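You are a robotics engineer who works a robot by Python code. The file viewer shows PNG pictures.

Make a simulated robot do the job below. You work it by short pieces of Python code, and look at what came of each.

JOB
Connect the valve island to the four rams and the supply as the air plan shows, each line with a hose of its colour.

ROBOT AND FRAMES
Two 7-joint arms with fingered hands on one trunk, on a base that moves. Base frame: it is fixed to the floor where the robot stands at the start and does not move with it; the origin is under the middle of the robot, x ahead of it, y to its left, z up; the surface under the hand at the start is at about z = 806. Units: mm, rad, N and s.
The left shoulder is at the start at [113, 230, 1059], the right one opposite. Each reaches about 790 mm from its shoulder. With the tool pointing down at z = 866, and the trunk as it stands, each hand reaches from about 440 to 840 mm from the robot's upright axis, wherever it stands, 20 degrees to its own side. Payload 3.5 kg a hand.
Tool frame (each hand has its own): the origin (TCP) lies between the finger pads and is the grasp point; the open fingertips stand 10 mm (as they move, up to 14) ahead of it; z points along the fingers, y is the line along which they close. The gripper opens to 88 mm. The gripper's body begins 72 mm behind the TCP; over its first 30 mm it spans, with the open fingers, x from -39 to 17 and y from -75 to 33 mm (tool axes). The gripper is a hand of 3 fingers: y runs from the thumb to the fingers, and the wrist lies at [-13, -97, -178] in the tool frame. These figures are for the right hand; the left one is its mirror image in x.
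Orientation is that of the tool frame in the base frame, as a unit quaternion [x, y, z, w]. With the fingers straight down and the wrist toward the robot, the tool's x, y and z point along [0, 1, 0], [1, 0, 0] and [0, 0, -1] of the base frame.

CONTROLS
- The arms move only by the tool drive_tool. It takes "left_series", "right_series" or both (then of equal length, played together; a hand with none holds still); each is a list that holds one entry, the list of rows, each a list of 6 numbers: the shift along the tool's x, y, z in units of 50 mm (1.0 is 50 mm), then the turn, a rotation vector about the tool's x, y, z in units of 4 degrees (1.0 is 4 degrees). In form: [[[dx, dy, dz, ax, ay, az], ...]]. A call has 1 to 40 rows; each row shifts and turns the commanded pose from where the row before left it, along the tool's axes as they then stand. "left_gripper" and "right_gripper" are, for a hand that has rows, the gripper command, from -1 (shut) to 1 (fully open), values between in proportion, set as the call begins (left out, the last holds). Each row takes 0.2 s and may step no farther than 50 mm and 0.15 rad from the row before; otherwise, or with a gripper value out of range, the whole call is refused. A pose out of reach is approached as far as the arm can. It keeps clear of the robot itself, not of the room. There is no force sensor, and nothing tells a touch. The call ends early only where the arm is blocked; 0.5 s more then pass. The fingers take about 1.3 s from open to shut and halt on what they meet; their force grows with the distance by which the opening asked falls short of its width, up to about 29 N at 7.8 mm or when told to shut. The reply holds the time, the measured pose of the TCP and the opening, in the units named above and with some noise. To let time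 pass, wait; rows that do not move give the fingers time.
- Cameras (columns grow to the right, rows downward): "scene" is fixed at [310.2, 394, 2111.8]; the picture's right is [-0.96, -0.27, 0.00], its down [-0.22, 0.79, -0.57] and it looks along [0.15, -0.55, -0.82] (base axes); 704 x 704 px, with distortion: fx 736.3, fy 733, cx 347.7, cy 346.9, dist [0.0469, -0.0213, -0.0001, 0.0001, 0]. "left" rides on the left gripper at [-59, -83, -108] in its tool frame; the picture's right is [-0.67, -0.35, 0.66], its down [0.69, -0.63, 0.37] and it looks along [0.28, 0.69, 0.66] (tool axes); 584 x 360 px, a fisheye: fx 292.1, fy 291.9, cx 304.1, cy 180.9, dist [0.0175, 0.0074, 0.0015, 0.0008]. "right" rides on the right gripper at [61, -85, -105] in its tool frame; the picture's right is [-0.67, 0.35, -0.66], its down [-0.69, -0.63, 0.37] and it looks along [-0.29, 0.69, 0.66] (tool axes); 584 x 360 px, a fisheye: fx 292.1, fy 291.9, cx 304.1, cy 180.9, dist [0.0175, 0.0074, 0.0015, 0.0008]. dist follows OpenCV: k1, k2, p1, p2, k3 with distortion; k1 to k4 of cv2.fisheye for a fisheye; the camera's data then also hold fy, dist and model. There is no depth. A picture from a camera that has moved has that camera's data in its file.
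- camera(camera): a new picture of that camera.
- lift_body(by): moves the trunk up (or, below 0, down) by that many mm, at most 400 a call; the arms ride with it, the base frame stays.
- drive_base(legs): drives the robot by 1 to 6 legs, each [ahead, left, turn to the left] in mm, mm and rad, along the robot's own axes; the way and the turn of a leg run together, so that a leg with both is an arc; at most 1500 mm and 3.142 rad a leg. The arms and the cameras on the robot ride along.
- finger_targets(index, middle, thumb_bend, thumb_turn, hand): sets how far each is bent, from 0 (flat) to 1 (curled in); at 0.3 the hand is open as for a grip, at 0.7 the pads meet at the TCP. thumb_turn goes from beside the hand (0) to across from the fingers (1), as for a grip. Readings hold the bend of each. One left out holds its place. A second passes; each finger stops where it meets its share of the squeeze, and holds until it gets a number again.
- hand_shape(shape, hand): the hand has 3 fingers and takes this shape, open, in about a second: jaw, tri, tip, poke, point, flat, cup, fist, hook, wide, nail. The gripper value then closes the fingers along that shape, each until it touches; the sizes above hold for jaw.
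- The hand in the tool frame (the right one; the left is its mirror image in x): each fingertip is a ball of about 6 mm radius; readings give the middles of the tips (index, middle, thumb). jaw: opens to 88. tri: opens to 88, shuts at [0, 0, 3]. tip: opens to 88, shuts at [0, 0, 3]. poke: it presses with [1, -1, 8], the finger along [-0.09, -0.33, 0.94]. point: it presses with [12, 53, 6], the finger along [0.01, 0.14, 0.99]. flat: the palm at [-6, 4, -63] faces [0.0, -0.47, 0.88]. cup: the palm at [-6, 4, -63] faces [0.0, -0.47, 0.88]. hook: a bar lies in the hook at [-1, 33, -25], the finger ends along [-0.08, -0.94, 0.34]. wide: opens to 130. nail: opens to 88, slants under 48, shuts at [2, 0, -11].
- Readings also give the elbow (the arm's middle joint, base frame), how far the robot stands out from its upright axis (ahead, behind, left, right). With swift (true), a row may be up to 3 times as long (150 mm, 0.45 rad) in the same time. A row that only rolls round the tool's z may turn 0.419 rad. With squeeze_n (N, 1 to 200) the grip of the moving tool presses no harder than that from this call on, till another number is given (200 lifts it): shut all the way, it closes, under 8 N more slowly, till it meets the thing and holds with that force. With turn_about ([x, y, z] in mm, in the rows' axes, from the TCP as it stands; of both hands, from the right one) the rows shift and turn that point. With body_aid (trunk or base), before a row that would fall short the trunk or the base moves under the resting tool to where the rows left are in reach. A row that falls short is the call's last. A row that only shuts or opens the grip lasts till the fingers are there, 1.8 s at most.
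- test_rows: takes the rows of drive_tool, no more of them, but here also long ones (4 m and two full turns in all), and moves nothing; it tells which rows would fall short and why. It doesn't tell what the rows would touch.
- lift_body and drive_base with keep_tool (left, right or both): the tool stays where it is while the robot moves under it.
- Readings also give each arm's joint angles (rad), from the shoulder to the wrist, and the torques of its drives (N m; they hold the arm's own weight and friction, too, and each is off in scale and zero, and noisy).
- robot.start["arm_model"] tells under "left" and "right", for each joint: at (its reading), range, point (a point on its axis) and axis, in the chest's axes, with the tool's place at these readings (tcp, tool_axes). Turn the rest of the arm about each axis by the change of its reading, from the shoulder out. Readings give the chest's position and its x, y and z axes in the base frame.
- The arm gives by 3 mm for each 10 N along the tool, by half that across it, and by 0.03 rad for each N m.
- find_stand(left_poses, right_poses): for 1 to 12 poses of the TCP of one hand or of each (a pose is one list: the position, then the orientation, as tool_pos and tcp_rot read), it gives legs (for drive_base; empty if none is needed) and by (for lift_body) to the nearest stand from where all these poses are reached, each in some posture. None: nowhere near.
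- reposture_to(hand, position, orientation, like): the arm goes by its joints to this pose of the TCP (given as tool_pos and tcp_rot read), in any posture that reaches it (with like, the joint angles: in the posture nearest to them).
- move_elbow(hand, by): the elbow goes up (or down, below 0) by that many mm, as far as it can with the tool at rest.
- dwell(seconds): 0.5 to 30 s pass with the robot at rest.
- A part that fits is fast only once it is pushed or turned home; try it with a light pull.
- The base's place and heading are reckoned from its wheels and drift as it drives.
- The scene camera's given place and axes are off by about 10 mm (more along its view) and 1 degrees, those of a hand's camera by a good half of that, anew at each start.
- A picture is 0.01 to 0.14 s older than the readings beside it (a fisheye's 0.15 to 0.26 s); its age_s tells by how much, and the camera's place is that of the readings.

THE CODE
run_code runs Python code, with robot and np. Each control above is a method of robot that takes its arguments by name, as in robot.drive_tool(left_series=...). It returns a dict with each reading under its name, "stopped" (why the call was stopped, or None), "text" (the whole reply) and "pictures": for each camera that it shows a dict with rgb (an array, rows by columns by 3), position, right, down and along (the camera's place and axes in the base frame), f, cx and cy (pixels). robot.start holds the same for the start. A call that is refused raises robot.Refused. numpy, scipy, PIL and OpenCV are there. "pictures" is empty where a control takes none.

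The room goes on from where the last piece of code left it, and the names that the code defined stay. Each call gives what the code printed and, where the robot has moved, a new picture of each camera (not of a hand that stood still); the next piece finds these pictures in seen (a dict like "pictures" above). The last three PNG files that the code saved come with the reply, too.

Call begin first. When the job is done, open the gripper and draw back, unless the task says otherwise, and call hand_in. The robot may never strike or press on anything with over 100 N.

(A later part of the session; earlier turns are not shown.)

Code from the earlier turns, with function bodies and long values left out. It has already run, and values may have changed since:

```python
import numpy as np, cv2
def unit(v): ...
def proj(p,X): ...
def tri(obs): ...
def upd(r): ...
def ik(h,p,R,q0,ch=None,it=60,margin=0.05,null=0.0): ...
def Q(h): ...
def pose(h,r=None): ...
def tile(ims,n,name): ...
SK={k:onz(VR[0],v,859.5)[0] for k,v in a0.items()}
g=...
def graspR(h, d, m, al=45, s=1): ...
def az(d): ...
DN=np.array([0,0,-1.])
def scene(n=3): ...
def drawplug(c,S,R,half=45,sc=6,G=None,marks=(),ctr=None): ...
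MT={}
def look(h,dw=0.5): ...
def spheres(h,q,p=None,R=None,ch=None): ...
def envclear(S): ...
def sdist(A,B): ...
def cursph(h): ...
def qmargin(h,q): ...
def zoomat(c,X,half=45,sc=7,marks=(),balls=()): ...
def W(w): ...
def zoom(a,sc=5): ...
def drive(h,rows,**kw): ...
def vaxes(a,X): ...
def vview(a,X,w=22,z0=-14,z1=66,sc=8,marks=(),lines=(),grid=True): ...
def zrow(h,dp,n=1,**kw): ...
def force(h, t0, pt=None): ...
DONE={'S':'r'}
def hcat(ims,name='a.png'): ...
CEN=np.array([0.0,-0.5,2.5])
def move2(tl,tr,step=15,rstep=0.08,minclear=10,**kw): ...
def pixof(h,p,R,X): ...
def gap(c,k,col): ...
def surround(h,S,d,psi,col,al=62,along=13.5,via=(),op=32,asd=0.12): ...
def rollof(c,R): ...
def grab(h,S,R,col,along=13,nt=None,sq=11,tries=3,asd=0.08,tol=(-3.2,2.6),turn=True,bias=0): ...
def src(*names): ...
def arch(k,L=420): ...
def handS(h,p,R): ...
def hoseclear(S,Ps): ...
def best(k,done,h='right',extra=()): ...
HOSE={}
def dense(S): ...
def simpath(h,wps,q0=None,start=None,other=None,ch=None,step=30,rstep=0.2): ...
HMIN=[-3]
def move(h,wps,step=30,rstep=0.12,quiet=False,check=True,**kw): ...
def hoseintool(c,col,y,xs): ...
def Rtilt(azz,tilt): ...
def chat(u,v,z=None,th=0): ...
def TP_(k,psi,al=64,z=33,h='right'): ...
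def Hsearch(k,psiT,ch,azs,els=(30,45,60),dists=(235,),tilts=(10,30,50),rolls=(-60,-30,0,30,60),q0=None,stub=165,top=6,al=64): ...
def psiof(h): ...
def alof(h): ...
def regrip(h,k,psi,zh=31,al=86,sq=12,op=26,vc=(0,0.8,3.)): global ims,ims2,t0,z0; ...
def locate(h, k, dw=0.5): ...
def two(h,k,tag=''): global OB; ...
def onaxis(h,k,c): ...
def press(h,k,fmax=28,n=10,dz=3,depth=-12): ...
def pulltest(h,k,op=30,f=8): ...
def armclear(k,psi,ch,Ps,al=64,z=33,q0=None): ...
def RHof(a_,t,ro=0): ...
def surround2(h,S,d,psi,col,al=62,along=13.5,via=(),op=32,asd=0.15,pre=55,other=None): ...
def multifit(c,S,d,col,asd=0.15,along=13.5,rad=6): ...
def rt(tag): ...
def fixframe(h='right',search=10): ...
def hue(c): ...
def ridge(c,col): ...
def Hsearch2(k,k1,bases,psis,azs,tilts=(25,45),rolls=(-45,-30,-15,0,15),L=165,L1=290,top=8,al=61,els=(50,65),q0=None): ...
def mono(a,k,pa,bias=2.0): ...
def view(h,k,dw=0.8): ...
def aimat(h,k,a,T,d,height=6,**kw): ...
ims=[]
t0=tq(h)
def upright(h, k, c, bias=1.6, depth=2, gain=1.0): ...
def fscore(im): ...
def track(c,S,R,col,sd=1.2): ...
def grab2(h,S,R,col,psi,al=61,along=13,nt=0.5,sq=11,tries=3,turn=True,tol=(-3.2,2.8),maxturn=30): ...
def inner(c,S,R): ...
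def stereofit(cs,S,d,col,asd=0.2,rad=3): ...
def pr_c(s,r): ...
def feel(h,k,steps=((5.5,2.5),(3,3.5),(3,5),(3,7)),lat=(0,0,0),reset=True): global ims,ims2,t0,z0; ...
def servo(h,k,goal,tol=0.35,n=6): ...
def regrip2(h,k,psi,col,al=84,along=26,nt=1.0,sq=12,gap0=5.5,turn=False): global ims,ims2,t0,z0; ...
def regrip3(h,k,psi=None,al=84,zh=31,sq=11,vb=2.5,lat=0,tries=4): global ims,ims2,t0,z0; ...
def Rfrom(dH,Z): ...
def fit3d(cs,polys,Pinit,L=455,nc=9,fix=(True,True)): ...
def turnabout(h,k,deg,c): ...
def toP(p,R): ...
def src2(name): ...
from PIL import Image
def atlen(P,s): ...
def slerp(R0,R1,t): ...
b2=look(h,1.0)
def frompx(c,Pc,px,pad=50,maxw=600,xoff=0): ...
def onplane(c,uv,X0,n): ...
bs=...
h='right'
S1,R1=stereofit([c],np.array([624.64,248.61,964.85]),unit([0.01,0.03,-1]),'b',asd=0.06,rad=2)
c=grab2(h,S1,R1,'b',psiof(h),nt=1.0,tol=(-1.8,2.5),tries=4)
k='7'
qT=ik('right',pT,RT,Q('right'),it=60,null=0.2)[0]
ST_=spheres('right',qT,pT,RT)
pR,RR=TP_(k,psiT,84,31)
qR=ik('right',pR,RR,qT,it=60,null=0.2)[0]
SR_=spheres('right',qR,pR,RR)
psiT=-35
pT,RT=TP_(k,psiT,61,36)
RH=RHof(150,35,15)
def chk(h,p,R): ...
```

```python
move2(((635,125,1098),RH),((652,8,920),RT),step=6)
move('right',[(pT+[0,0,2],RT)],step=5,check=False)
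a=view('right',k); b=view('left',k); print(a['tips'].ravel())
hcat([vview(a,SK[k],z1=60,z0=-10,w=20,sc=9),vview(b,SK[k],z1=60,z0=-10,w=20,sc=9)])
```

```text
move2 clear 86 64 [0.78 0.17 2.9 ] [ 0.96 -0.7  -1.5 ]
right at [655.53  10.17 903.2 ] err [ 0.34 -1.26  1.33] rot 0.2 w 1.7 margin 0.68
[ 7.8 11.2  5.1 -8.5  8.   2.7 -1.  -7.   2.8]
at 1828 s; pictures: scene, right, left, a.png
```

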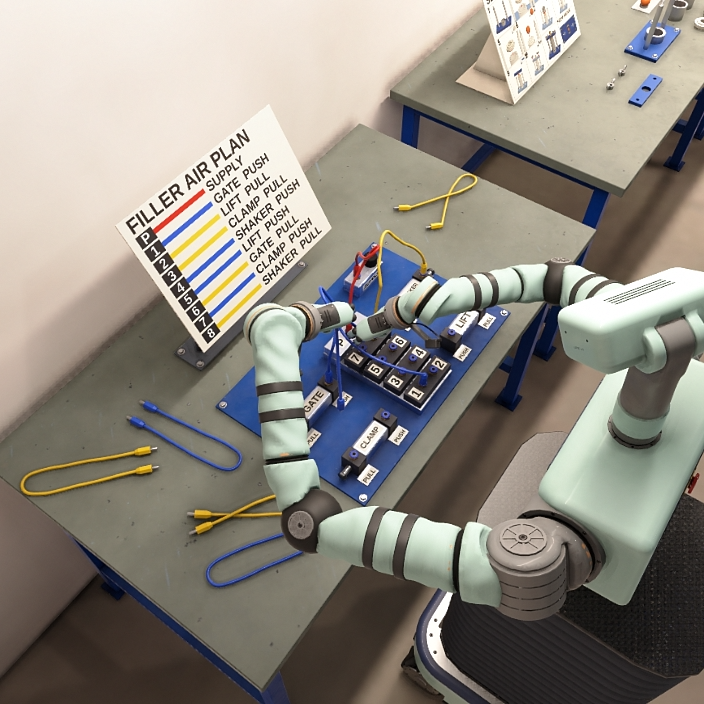

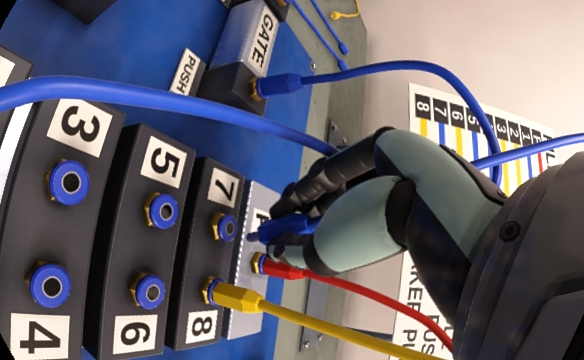

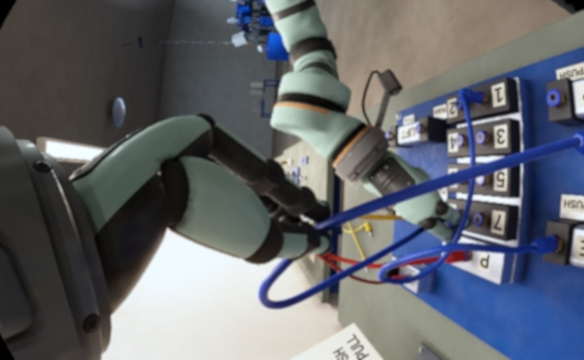

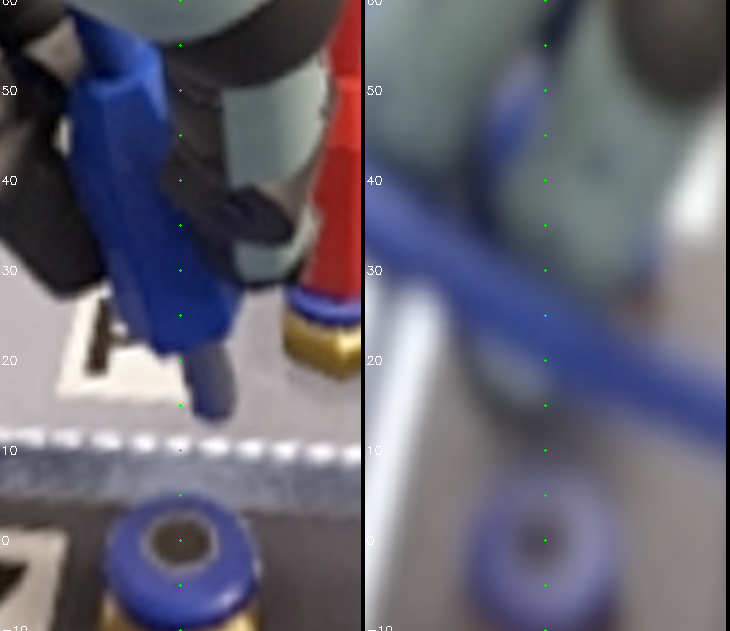

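```python
move2(((630,85,1075),RH),(pose('right')[0],None),step=8)
a=view('right',k); b=view('left',k); print(a['tips'].ravel())
hcat([vview(a,SK[k],z1=60,z0=-10,w=20,sc=9),vview(b,SK[k],z1=60,z0=-10,w=20,sc=9)]); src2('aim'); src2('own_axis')
```

```text
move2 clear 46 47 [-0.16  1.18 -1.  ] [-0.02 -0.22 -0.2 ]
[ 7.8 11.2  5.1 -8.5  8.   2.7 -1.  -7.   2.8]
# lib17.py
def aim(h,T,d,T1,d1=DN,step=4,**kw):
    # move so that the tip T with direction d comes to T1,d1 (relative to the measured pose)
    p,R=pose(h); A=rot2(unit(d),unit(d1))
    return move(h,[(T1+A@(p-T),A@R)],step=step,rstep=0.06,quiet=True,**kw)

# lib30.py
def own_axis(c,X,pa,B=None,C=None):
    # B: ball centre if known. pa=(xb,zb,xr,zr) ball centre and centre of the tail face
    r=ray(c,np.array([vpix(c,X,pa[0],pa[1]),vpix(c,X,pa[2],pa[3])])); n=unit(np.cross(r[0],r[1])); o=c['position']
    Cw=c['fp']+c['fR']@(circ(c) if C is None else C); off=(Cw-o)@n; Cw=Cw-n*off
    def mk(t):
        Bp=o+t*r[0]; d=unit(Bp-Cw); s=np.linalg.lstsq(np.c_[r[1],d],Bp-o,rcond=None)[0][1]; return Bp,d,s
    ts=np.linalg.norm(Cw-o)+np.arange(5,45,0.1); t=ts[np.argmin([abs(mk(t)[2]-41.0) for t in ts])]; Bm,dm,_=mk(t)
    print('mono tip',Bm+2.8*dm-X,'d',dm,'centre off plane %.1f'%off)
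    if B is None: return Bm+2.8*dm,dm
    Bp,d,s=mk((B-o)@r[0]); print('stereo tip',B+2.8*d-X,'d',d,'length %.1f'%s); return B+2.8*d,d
at 1832 s; pictures: scene, left, a.png
```

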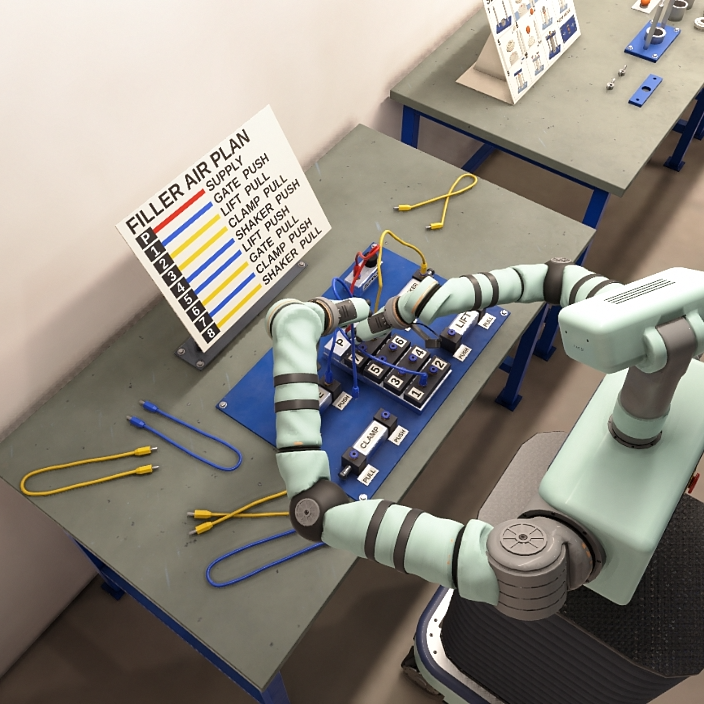

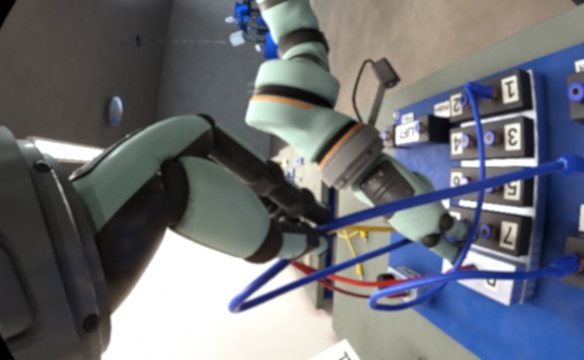

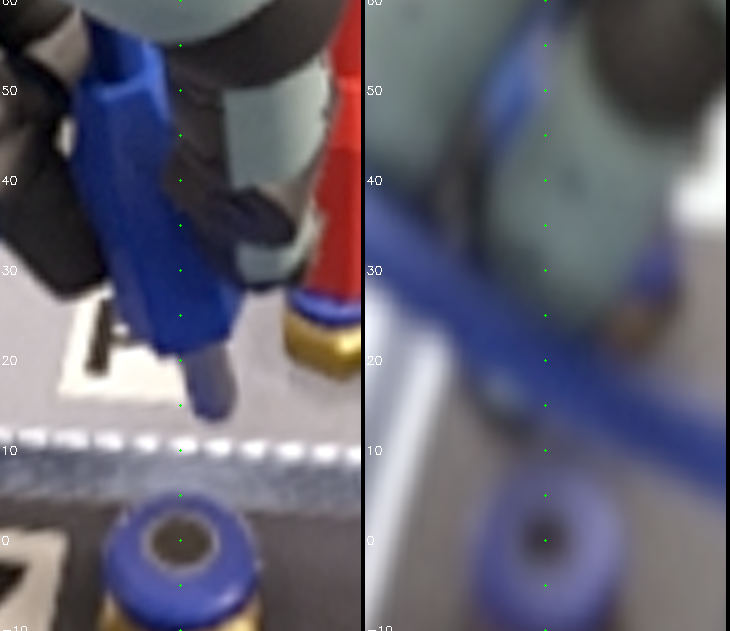

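```python
T,d=mono(a,k,(3.6,16.0,-6.5,52.5),bias=3.2); print(T-SK[k],d,vaxes(a,SK[k]))
aimat(h,k,a,T,d,7,check=False)
a=view('right',k); b=view('left',k); print(a['tips'].ravel())
hcat([vview(a,SK[k],z1=56,z0=-10,w=16,sc=10),vview(b,SK[k],z1=56,z0=-10,w=16,sc=10)])
```

```text
mono tip [ 4.58 -4.13 10.4 ] d [ 0.12 -0.24 -0.96] centre off plane 0.6
[ 2.   -4.21 12.3 ] [ 0.12 -0.24 -0.96] (array([ 0.06, -1.  ,  0.  ]), array([1.  , 0.06, 0.  ]))
[ 7.8 11.2  5.1 -8.5  8.   2.7 -1.  -7.   2.8]
at 1835 s; pictures: scene, right, a.png
```

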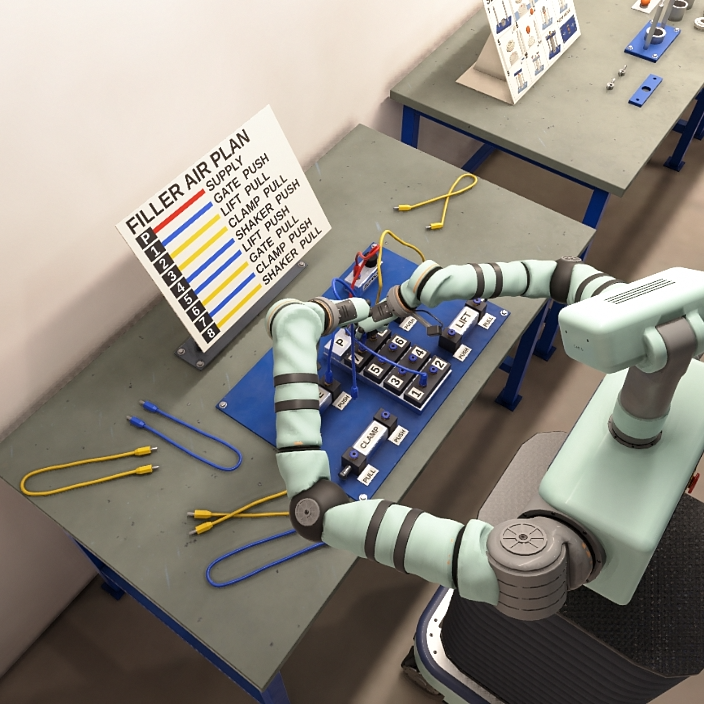

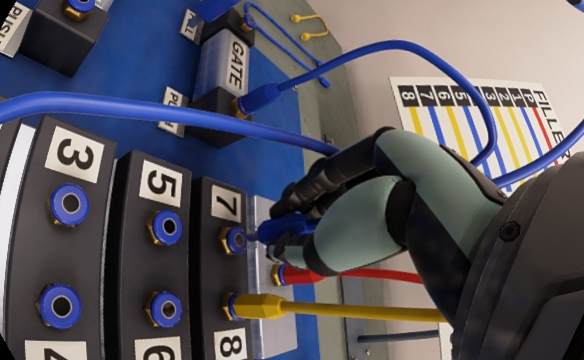

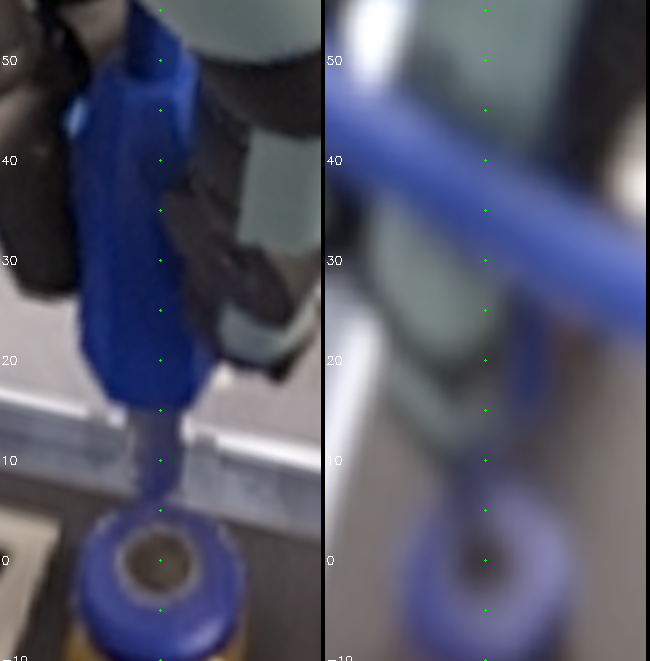

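```python
bs=[look('left',0.3) for i in range(3)]
b2=dict(b); b2['rgb']=np.mean([b['rgb']]+[x['rgb'] for x in bs],0).astype(np.uint8)
g=cv2.GaussianBlur(b2['rgb'].astype(np.float32),(0,0),1.2); b2['rgb']=np.clip(b2['rgb']+1.5*(b2['rgb']-g),0,255).astype(np.uint8)
print(vaxes(b,SK[k]),b['position']-SK[k],a['position']-SK[k])
hcat([vview(a,SK[k],z1=26,z0=-8,w=12,sc=18),vview(b2,SK[k],z1=26,z0=-8,w=12,sc=18)])
T,d=mono(a,k,(-0.4,8.4,-0.8,49.5),bias=3.2); print(T-SK[k])
```

```text
Traceback (most recent call last):
  File "code346", line 1, in <module>
    bs=[look('left',0.3) for i in range(3)]
        ~~~~^^^^^^^^^^^^
  File "code6", line 3, in snap
    r=upd(robot.dwell(seconds=dw)); c=picW(robot.camera(camera=h)['pictures'][h])
          ~~~~~~~~~~~^^^^^^^^^^^^
Refused: 0.3 is not a number from 0.5 to 30
at 1835 s; pictures: none, as the robot has not moved
```

```python
def sharp(h,b,n=3):
    bs=[look(h,0.5) for i in range(n)]
    b2=dict(b); m=np.mean([b['rgb']]+[x['rgb'] for x in bs],0).astype(np.float32)
    g=cv2.GaussianBlur(m,(0,0),1.2); b2['rgb']=np.clip(m+1.5*(m-g),0,255).astype(np.uint8); return b2
b2=sharp('left',b)
print(vaxes(b,SK[k]),b['position']-SK[k],a['position']-SK[k])
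hcat([vview(a,SK[k],z1=26,z0=-8,w=12,sc=18),vview(b2,SK[k],z1=26,z0=-8,w=12,sc=18)])
T,d=mono(a,k,(-0.4,8.4,-0.8,49.5),bias=3.2); print(T-SK[k])
```

```text
(array([-0.97, -0.22, -0.  ]), array([ 0.22, -0.97,  0.  ])) [-50.79 222.34 244.14] [-127.64  -30.42  122.66]
mono tip [1.29 0.69 4.31] d [-0.02 -0.02 -1.  ] centre off plane 0.6
[-1.03  0.13  6.44]
at 1836 s; pictures: scene, a.png
```

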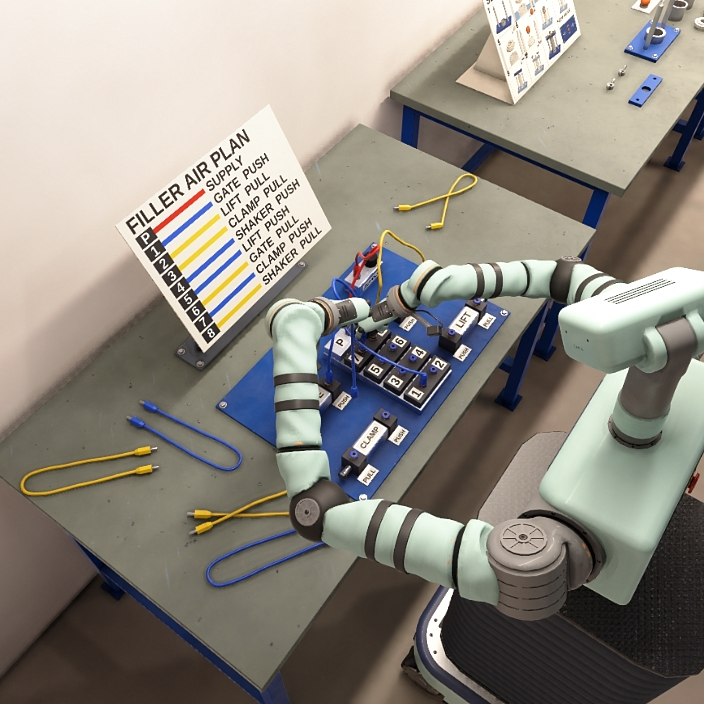

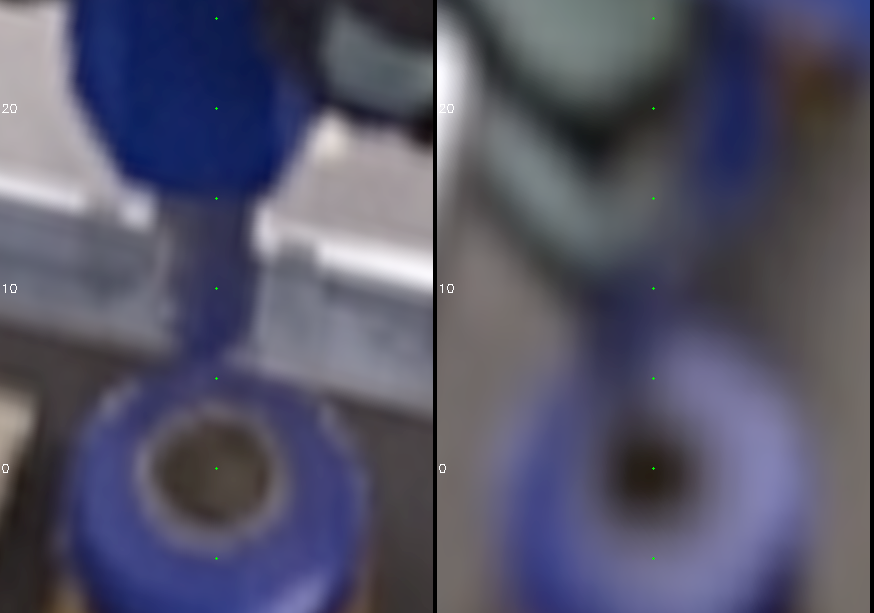

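```python
OB=None
goal=a['fp']+[-1.2,-0.6,1.0]; c=servo(h,k,goal)
c,F=feel(h,k)
```

```text
servo 2 [ 0.    0.32 -0.36]
dp [-0.79 -1.04 -3.7 ] F [0.1 0.1 0.2] [11.2  8.  -7. ]
dp [-1.97 -0.73 -6.3 ] F [0.2 0.3 0. ] [11.2  8.  -7. ]
dp [ -1.51  -1.09 -10.  ] F [0.6 0.7 1.4] [11.2  8.  -7. ]
dp [ -1.96  -0.19 -10.6 ] F [0.1 0.4 3.2] [10.8  8.  -8.2]
at 1844 s; pictures: scene, right, a.png
```

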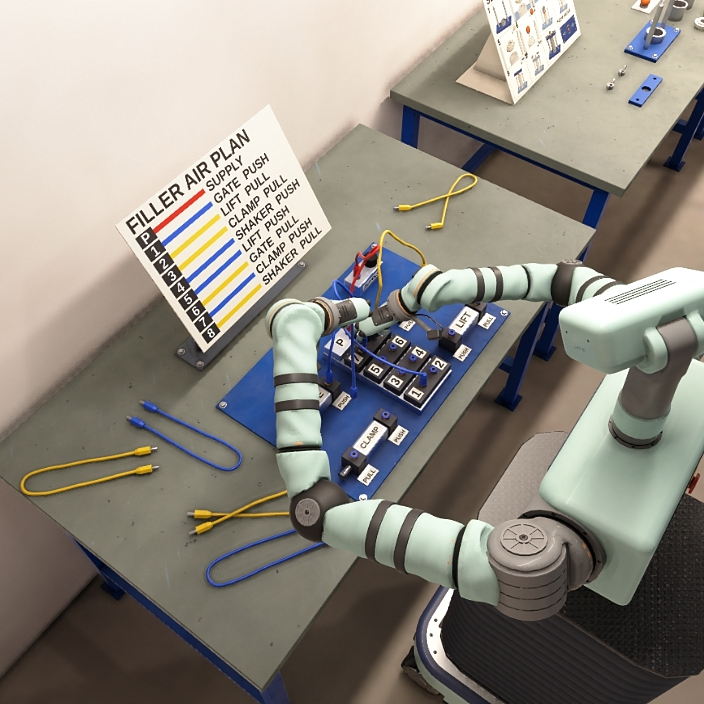

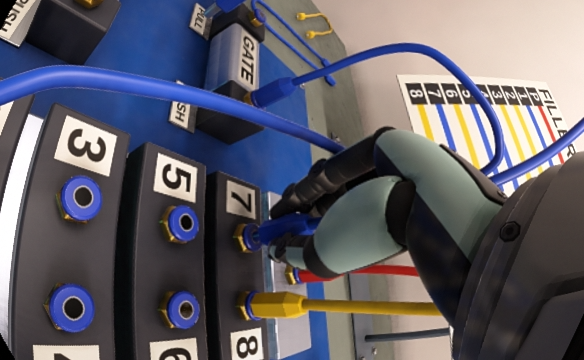

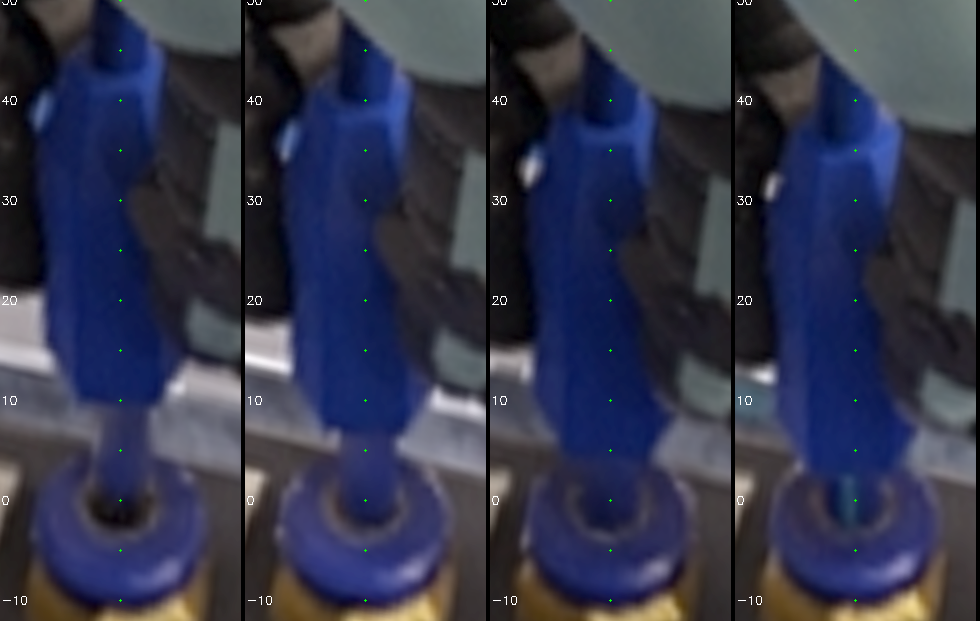

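```python
c,F=feel(h,k,steps=((2.5,7),(2.5,7.5),(2,8)),reset=False)
```

```text
dp [ -0.47  -0.17 -14.  ] F [0.2 1.1 3.3] [10.8  8.4 -8.2]
dp [ -1.3    0.05 -14.7 ] F [1.2 1.3 5.8] [10.8  8.4 -8.1]
dp [ -0.45   0.36 -16.1 ] F [1.8 1.1 8.7] [10.8  8.4 -8.1]
at 1848 s; pictures: scene, right, a.png
```

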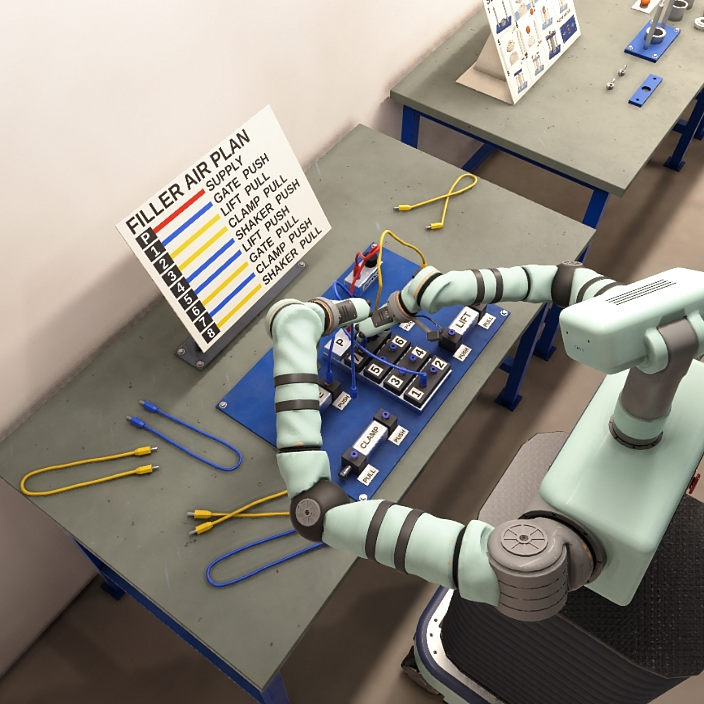

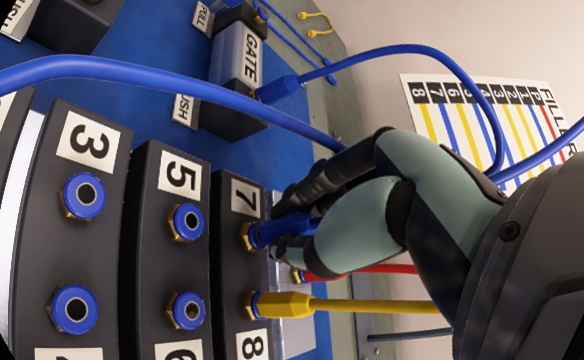

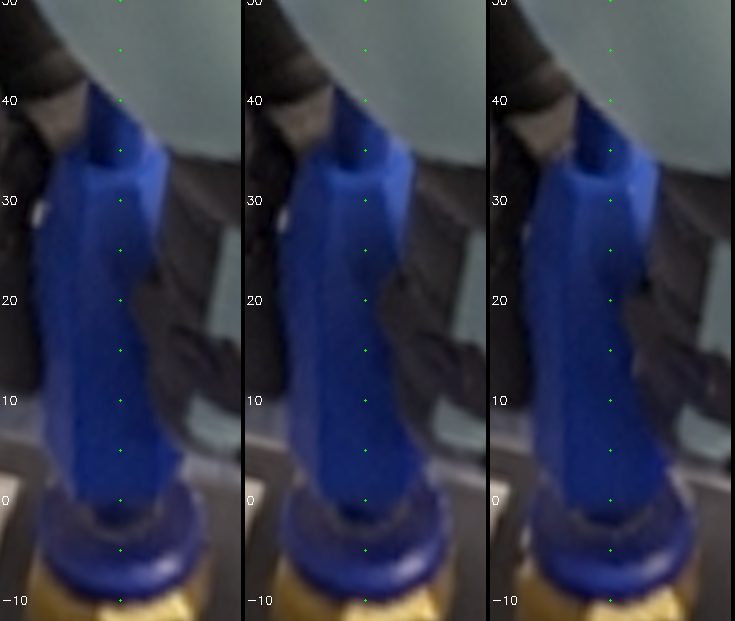

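```python
def unload(h,op=26):
    F=force(h,t0); zrow(h,[-F[0]*0.1,-F[1]*0.1,F[2]/1.9],3); drive(h,[[0]*6]*2,grip=W(op),squeeze_n=200); c=locate(h,k,0.6); return c
c=unload(h); SL=cursph('left')
for ps,al in [(-35,84),(-35,76),(-45,80),(-25,80),(-55,80)]:
    p_,R_=TP_(k,ps,al,31); q=ik('right',p_,R_,Q('right'),it=40,null=0.1)[0]; S_=spheres('right',q,p_,R_)
    print(ps,al,'m %.2f other %.0f'%(qmargin('right',q),sdist(S_,SL)),{kk:round(hoseclear(dense(S_),[v])) for kk,v in HOSE.items()})
print(psiof(h),alof(h)); hcat([vview(c,SK[k],z1=50,z0=-12,w=20,sc=10)])
```

```text
-35 84 m 0.92 other 63 {'8': -8, 'P': 33, '1': -6}
-35 76 m 0.83 other 55 {'8': 8, 'P': 42, '1': -8}
-45 80 m 0.83 other 49 {'8': 9, 'P': 35, '1': -9}
-25 80 m 0.93 other 64 {'8': -9, 'P': 37, '1': -6}
-55 80 m 0.80 other 38 {'8': 16, 'P': 30, '1': -11}
-35.78762037607683 72.85777655895127
at 1851 s; pictures: scene, right, a.png
```

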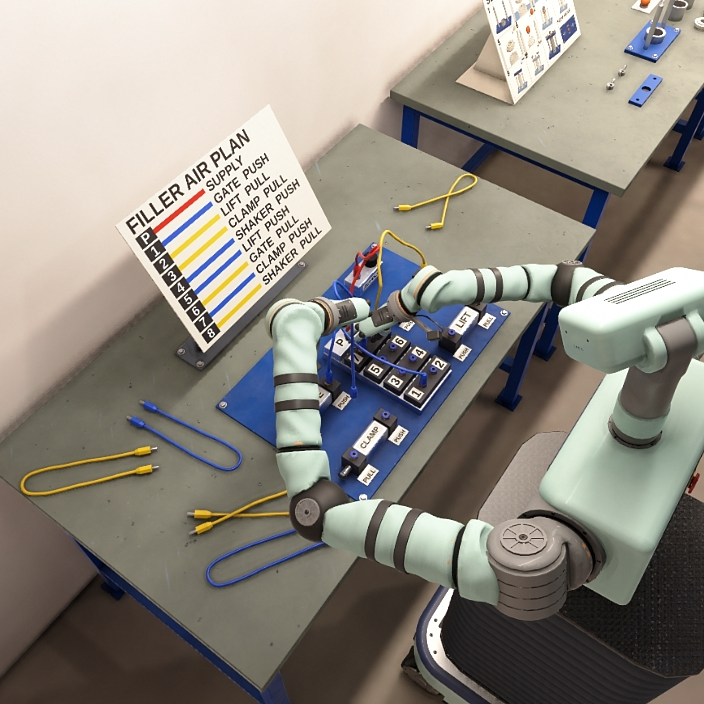

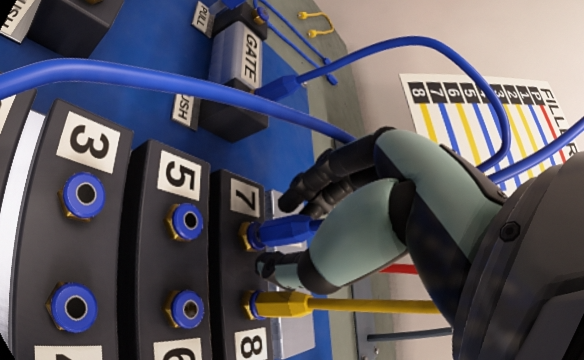

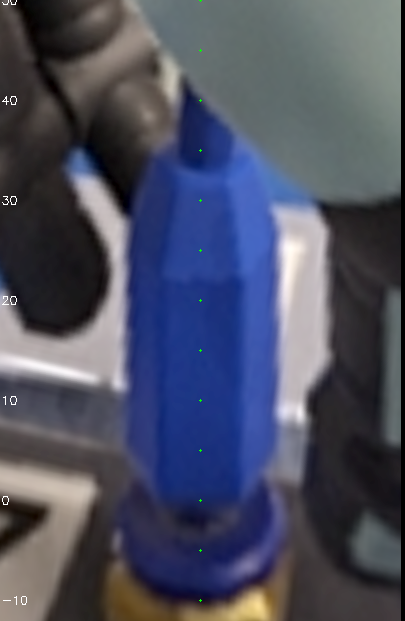

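```python
HMIN0=HMIN[0]; print(HMIN); HMIN[0]=-40
c,F=regrip3(h,k,-38,al=84,zh=31,sq=12,vb=2.3); tile(ims,len(ims),'a.png')
```

```text
[-3]
shut dp [-0.13  0.06  0.  ] F [1.5 0.6 0.4] [  8.    6.1   2.8  -6.8   5.2   3.1   0.5 -13.    1.8]
at 1855 s; pictures: scene, right, a.png
```

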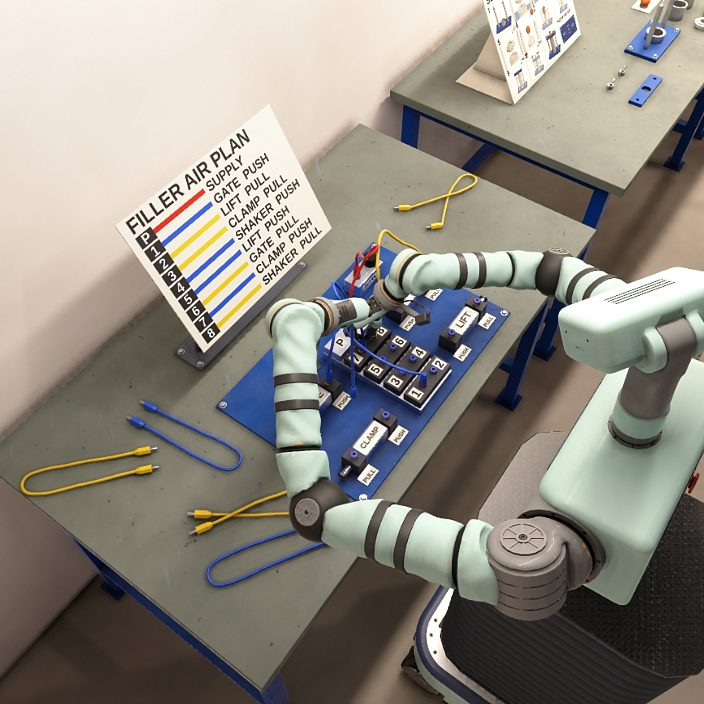

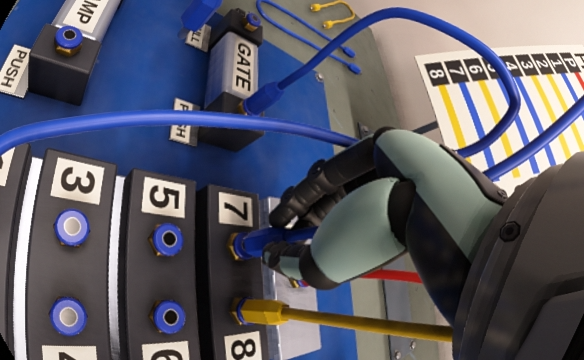

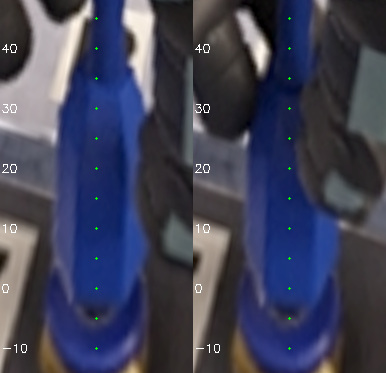

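```python
c,F=press(h,k,fmax=28); c,F=pulltest(h,k); tile(ims,len(ims),'a.png')
```

```text
press ['-0.6/6N(3,1)', '-1.5/10N(2,0)', '-4.9/9N(2,-0)', '-6.7/14N(1,-0)', '-7.3/18N(1,-0)', '-8.1/21N(1,-1)', '-15.3/13N(4,-0)']
pressed dp [  2.03   0.86 -15.3 ] F [ 4.  -0.5 13.4] [  9.2   5.2   2.8  -5.7   1.6   2.3  -2.9 -12.1   2.4]
pull ['0.7N', '4.2/-8.4N']
pull dp [ 1.57  0.37 -7.6 ] F [ 0.3 -0.9 -5.9] [  7.9   5.8   4.8  -8.8  -5.2   1.2  -2.5 -11.8   3. ]
open dp [  0.97   0.25 -11.7 ] F [1.  0.6 0.4] [  8.4  21.4   2.2  -6.6  20.5   2.9   1.1 -22.2   3.3]
at 1872 s; pictures: scene, right, a.png
```

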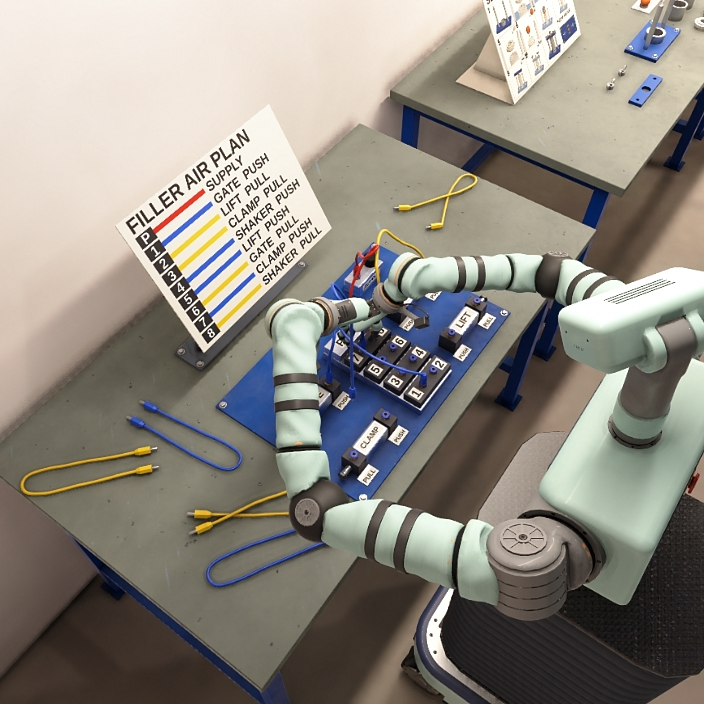

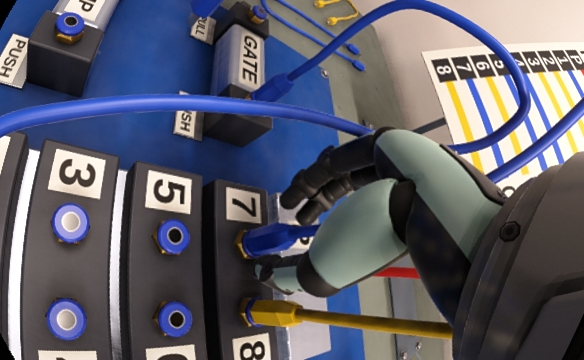

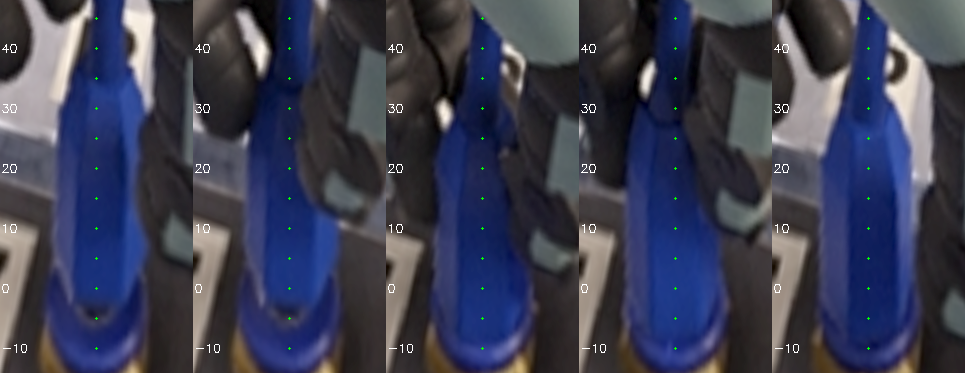

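```python
p,R=pose(h); m=az(-38); RT=TP_(k,-35,55,36)[1]
move(h,[(p+[0,0,16],R),(p+[0,0,26]-24*m,R),(np.array([612,0,925.]),slerp(R,RT,0.6)),(np.array([598,-18,930.]),RT)],step=8,check='soft')
HMIN[0]=HMIN0; DONE['7']='b'
c=locate(h,k,0.8); hcat([vview(c,SK[kk],z1=40,z0=-16,w=13,sc=9) for kk in ('7','8','P','Gs')])
```

```text
right at [597.66 -18.71 930.9 ] err [-0.34 -0.71  0.9 ] rot 0.4 w 30.2 margin 0.35
at 1876 s; pictures: scene, right, a.png
```

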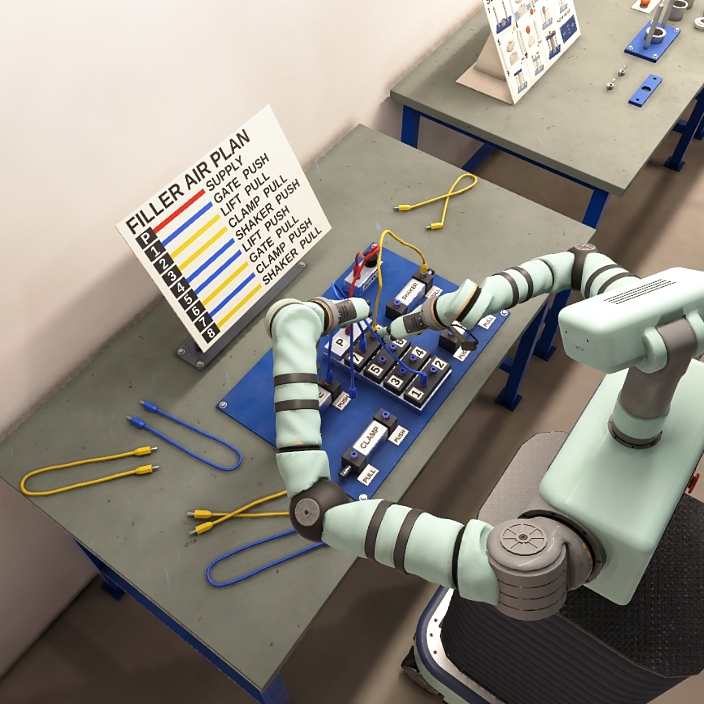

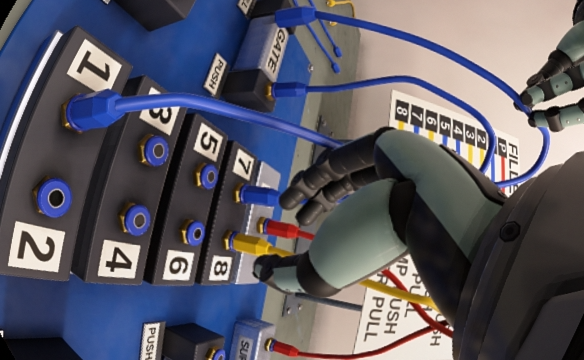

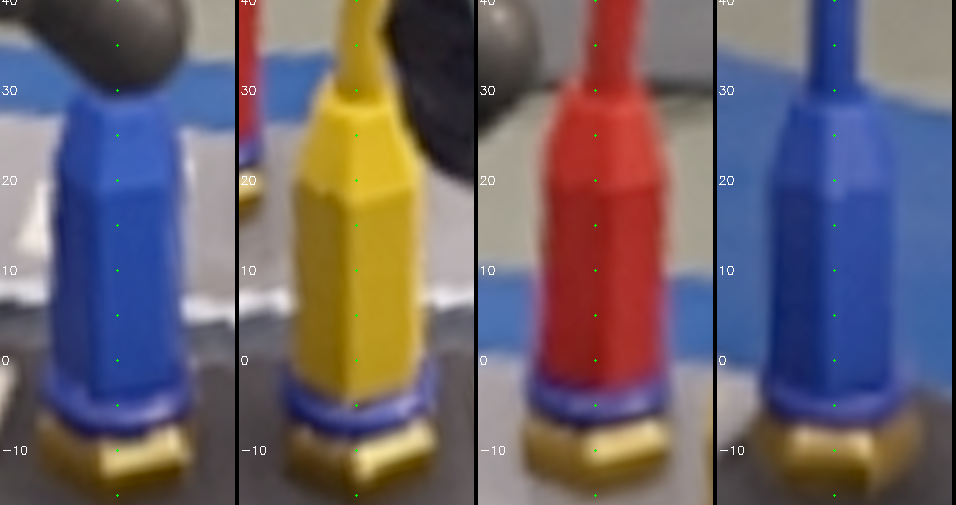

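```python
RT=TP_('Cs',-30,61,36)[1]
move(h,[(np.array([590,-30,990.]),RT),(np.array([550,-10,1020.]),RT)],step=15)
move('left',[(np.array([605,112,1092.]),RH)],step=8)
move(h,[(np.array([515,90,985.]),RT)],step=15)
upd(robot.dwell(seconds=1.5)); a=look('right'); b=look('left'); s=scene(1)
Image.fromarray(cv2.resize(a['rgb'],None,fx=2,fy=2,interpolation=cv2.INTER_CUBIC)).save('a.png')
X=np.array([555,176,935.]); print(proj(a,X),proj(b,X),proj(s,X))
hcat([zoomat(a,X,60,5,marks=[X]),zoomat(b,X,60,5,marks=[X]),zoomat(s,X,40,7,marks=[X])],'b.png')
```

```text
right at [ 549.58   -8.68 1020.2 ] err [-0.42  1.32  0.2 ] rot 0.6 w 30.2 margin 0.17
left at [ 605.45  111.17 1090.  ] err [ 0.45 -0.83 -2.  ] rot 0.3 w 0.1 margin 0.56
right at [514.65  89.71 985.5 ] err [-0.35 -0.29  0.5 ] rot 0.4 w 30.2 margin 0.18
[[274.8  133.88]] [[587.92 145.8 ]] [[357.13 407.95]]
at 1885 s; pictures: scene, right, left, a.png, b.png
```

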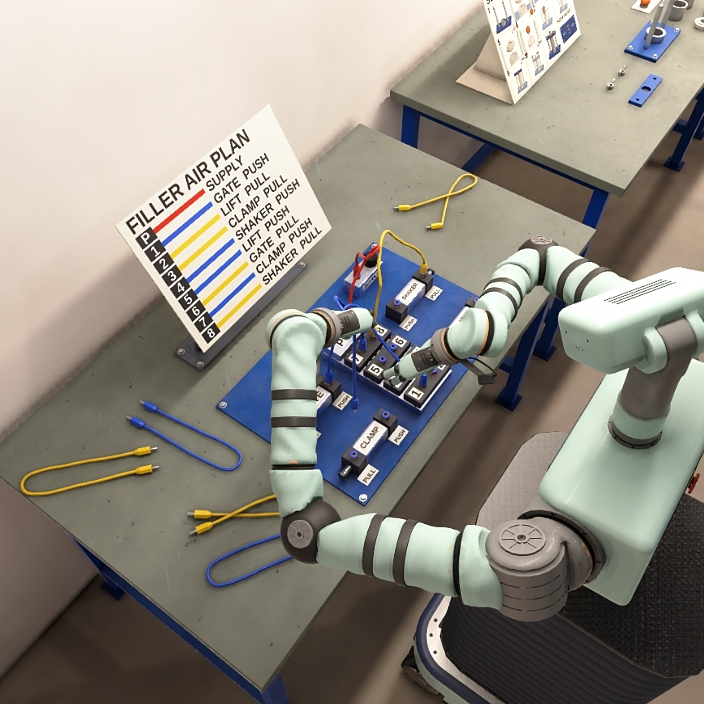

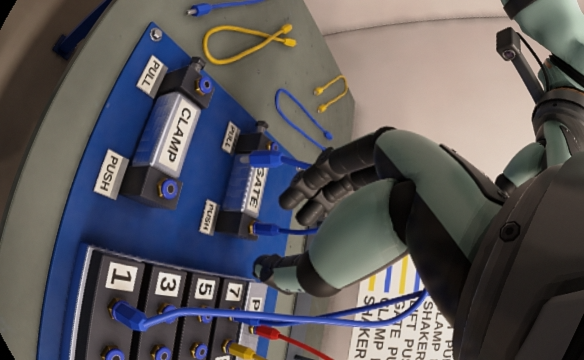

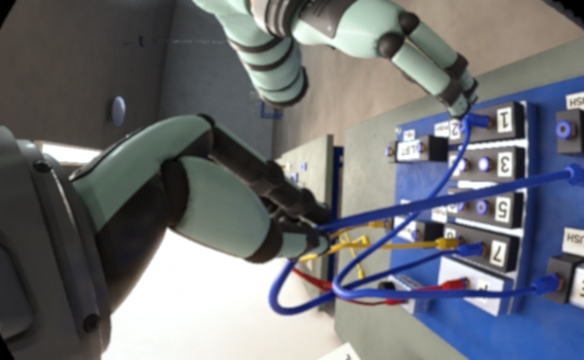

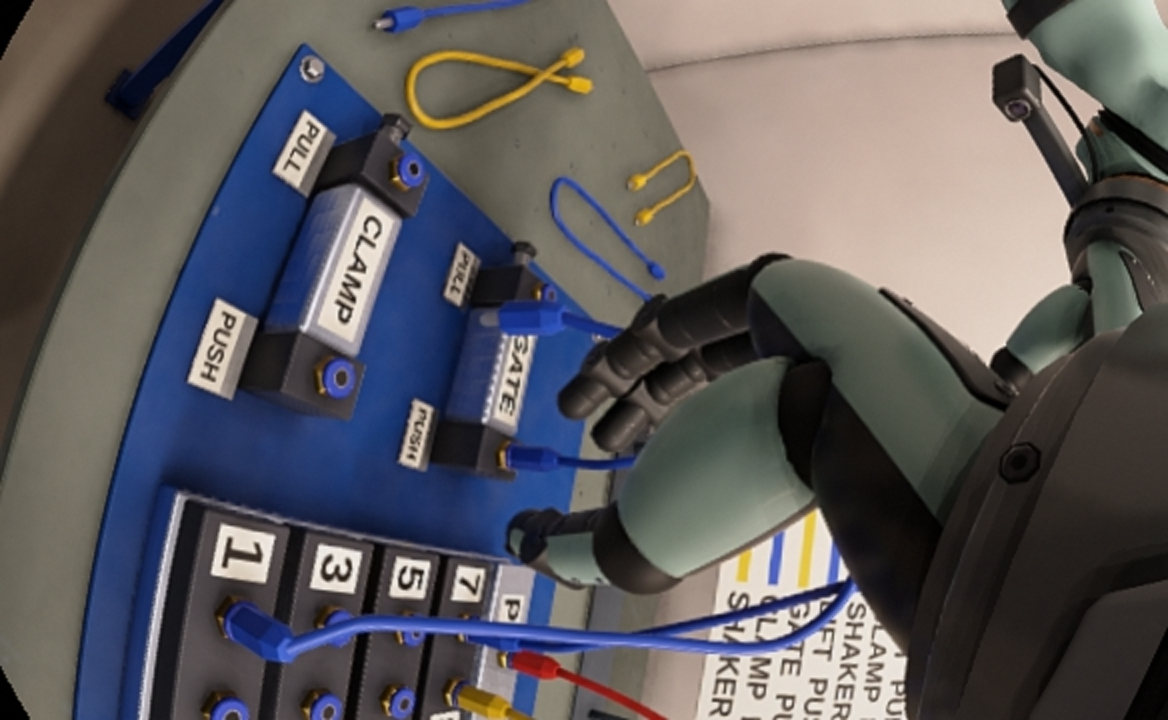

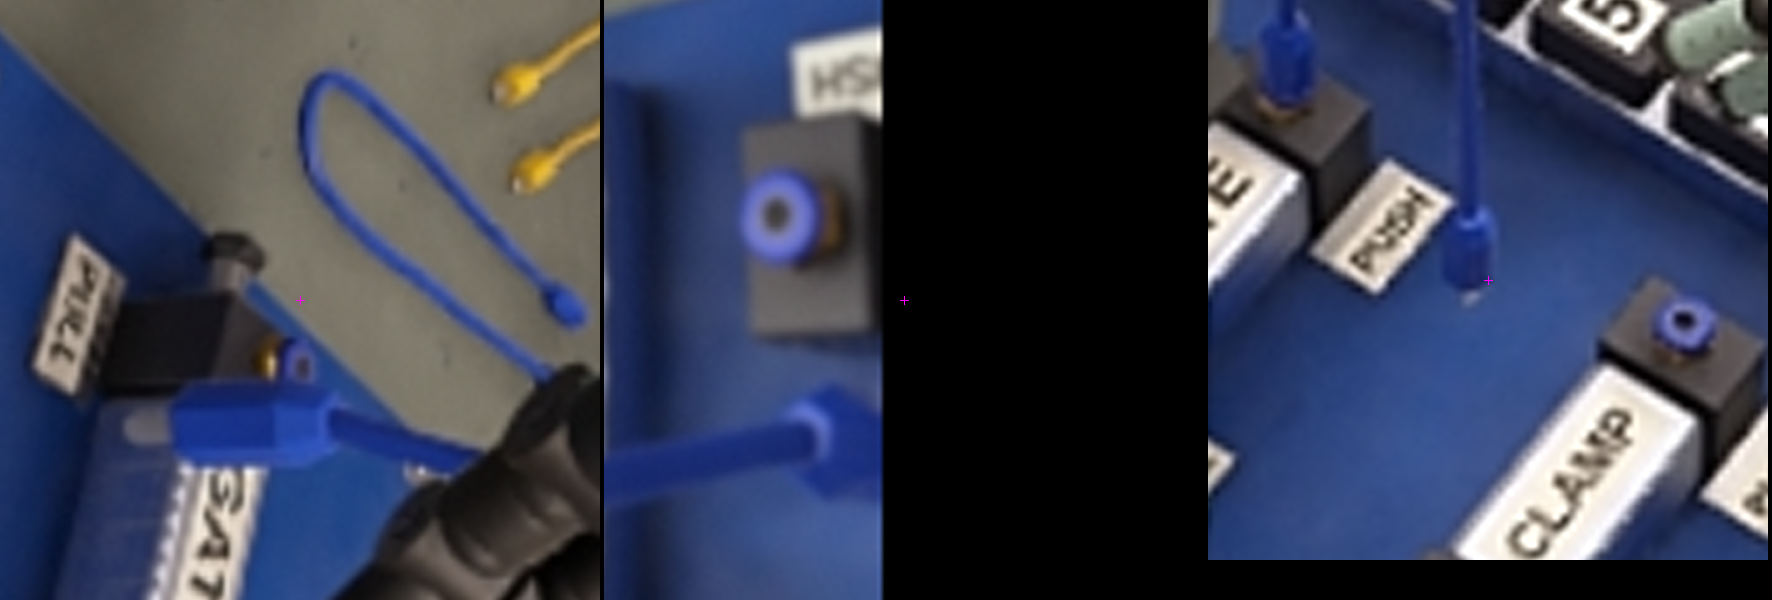

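```python
T_,e=tri([(a,(281.2,157.3)),(b,(569.5,171.2)),(s,(354.5,398.2))]); print(T_,e)
Tp,e=tri([(a,(239.8,158.9)),(s,(354.5,410.8))]); print(Tp,e,unit(Tp-T_),np.linalg.norm(Tp-T_))
d=unit(unit(Tp-T_)+DN); S=T_+29.7*d; SL=cursph('left')
for psi in (-45,-30,-15,0,15):
    Rb=graspR('right',d,az(psi),61,1); pb=S-13.5*d-Rb@CEN; q,e,er=ik('right',pb,Rb,Q('right'),it=60,null=0.2); S_=spheres('right',q,pb,Rb); cam=pb+Rb@MT['right'][0]; v=unit(S-cam)
    print(psi,'e %.1f m %.2f other %.0f hoses %.0f env %.0f'%(e,qmargin('right',q),sdist(S_,SL),hoseclear(dense(S_),list(HOSE.values())),envclear(S_).min()),'background',(cam+v*(808-cam[2])/v[2]).round(0))
```

```text
[570.29 162.33 935.57] [-0.22 -0.58 -0.55  0.35  0.1   0.49]
[570.52 161.95 891.03] [-0.09 -0.1  -0.07 -0.27] [ 0.01 -0.01 -1.  ] 44.541652982975435
-45 e 0.0 m 0.64 other 65 hoses 97 env 51 background [718. 143. 808.]
-30 e 0.0 m 0.58 other 55 hoses 102 env 52 background [718. 182. 808.]
-15 e 0.0 m 0.57 other 41 hoses 97 env 53 background [707. 219. 808.]
0 e 0.0 m 0.61 other 24 hoses 92 env 55 background [687. 252. 808.]
15 e 0.0 m 0.69 other 8 hoses 78 env 53 background [660. 279. 808.]
at 1885 s; pictures: none, as the robot has not moved
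```

```python
psi=-25; S=T_+31*d; Rb=graspR(h,d,az(psi),61,1)
r=surround2(h,S,d,psi,'b',al=61,via=[(np.array([510,170,965.]),Rb)],pre=45)
a=look(h,1.0); b=look('left',0.5)
S1,R1=stereofit([a],r[0],unit(r[1][:,2]+d),'b',asd=0.08,rad=2)
hcat([drawplug(a,S1,R1,half=50,sc=5),zoom(a,4)])
```

```text
plug [573.3  163.55 904.25] [-0.1  -0.02 -1.  ] n,y,along [-5.49  2.2  -2.86] d tool [ 0.55 -0.06  0.83] rms 0.34 [90] roll 51 [48, 7, 22, 49, 54]
fit [573.56 163.64 904.15] [-0.09 -0.02 -1.  ] rms 0.36 [89] roll 52 [(76, 0.0, 52), (74, 3.2, 1), (68, 5.5, 14), (54, 3.1, 24)]
at 1891 s; pictures: scene, right, a.png
```

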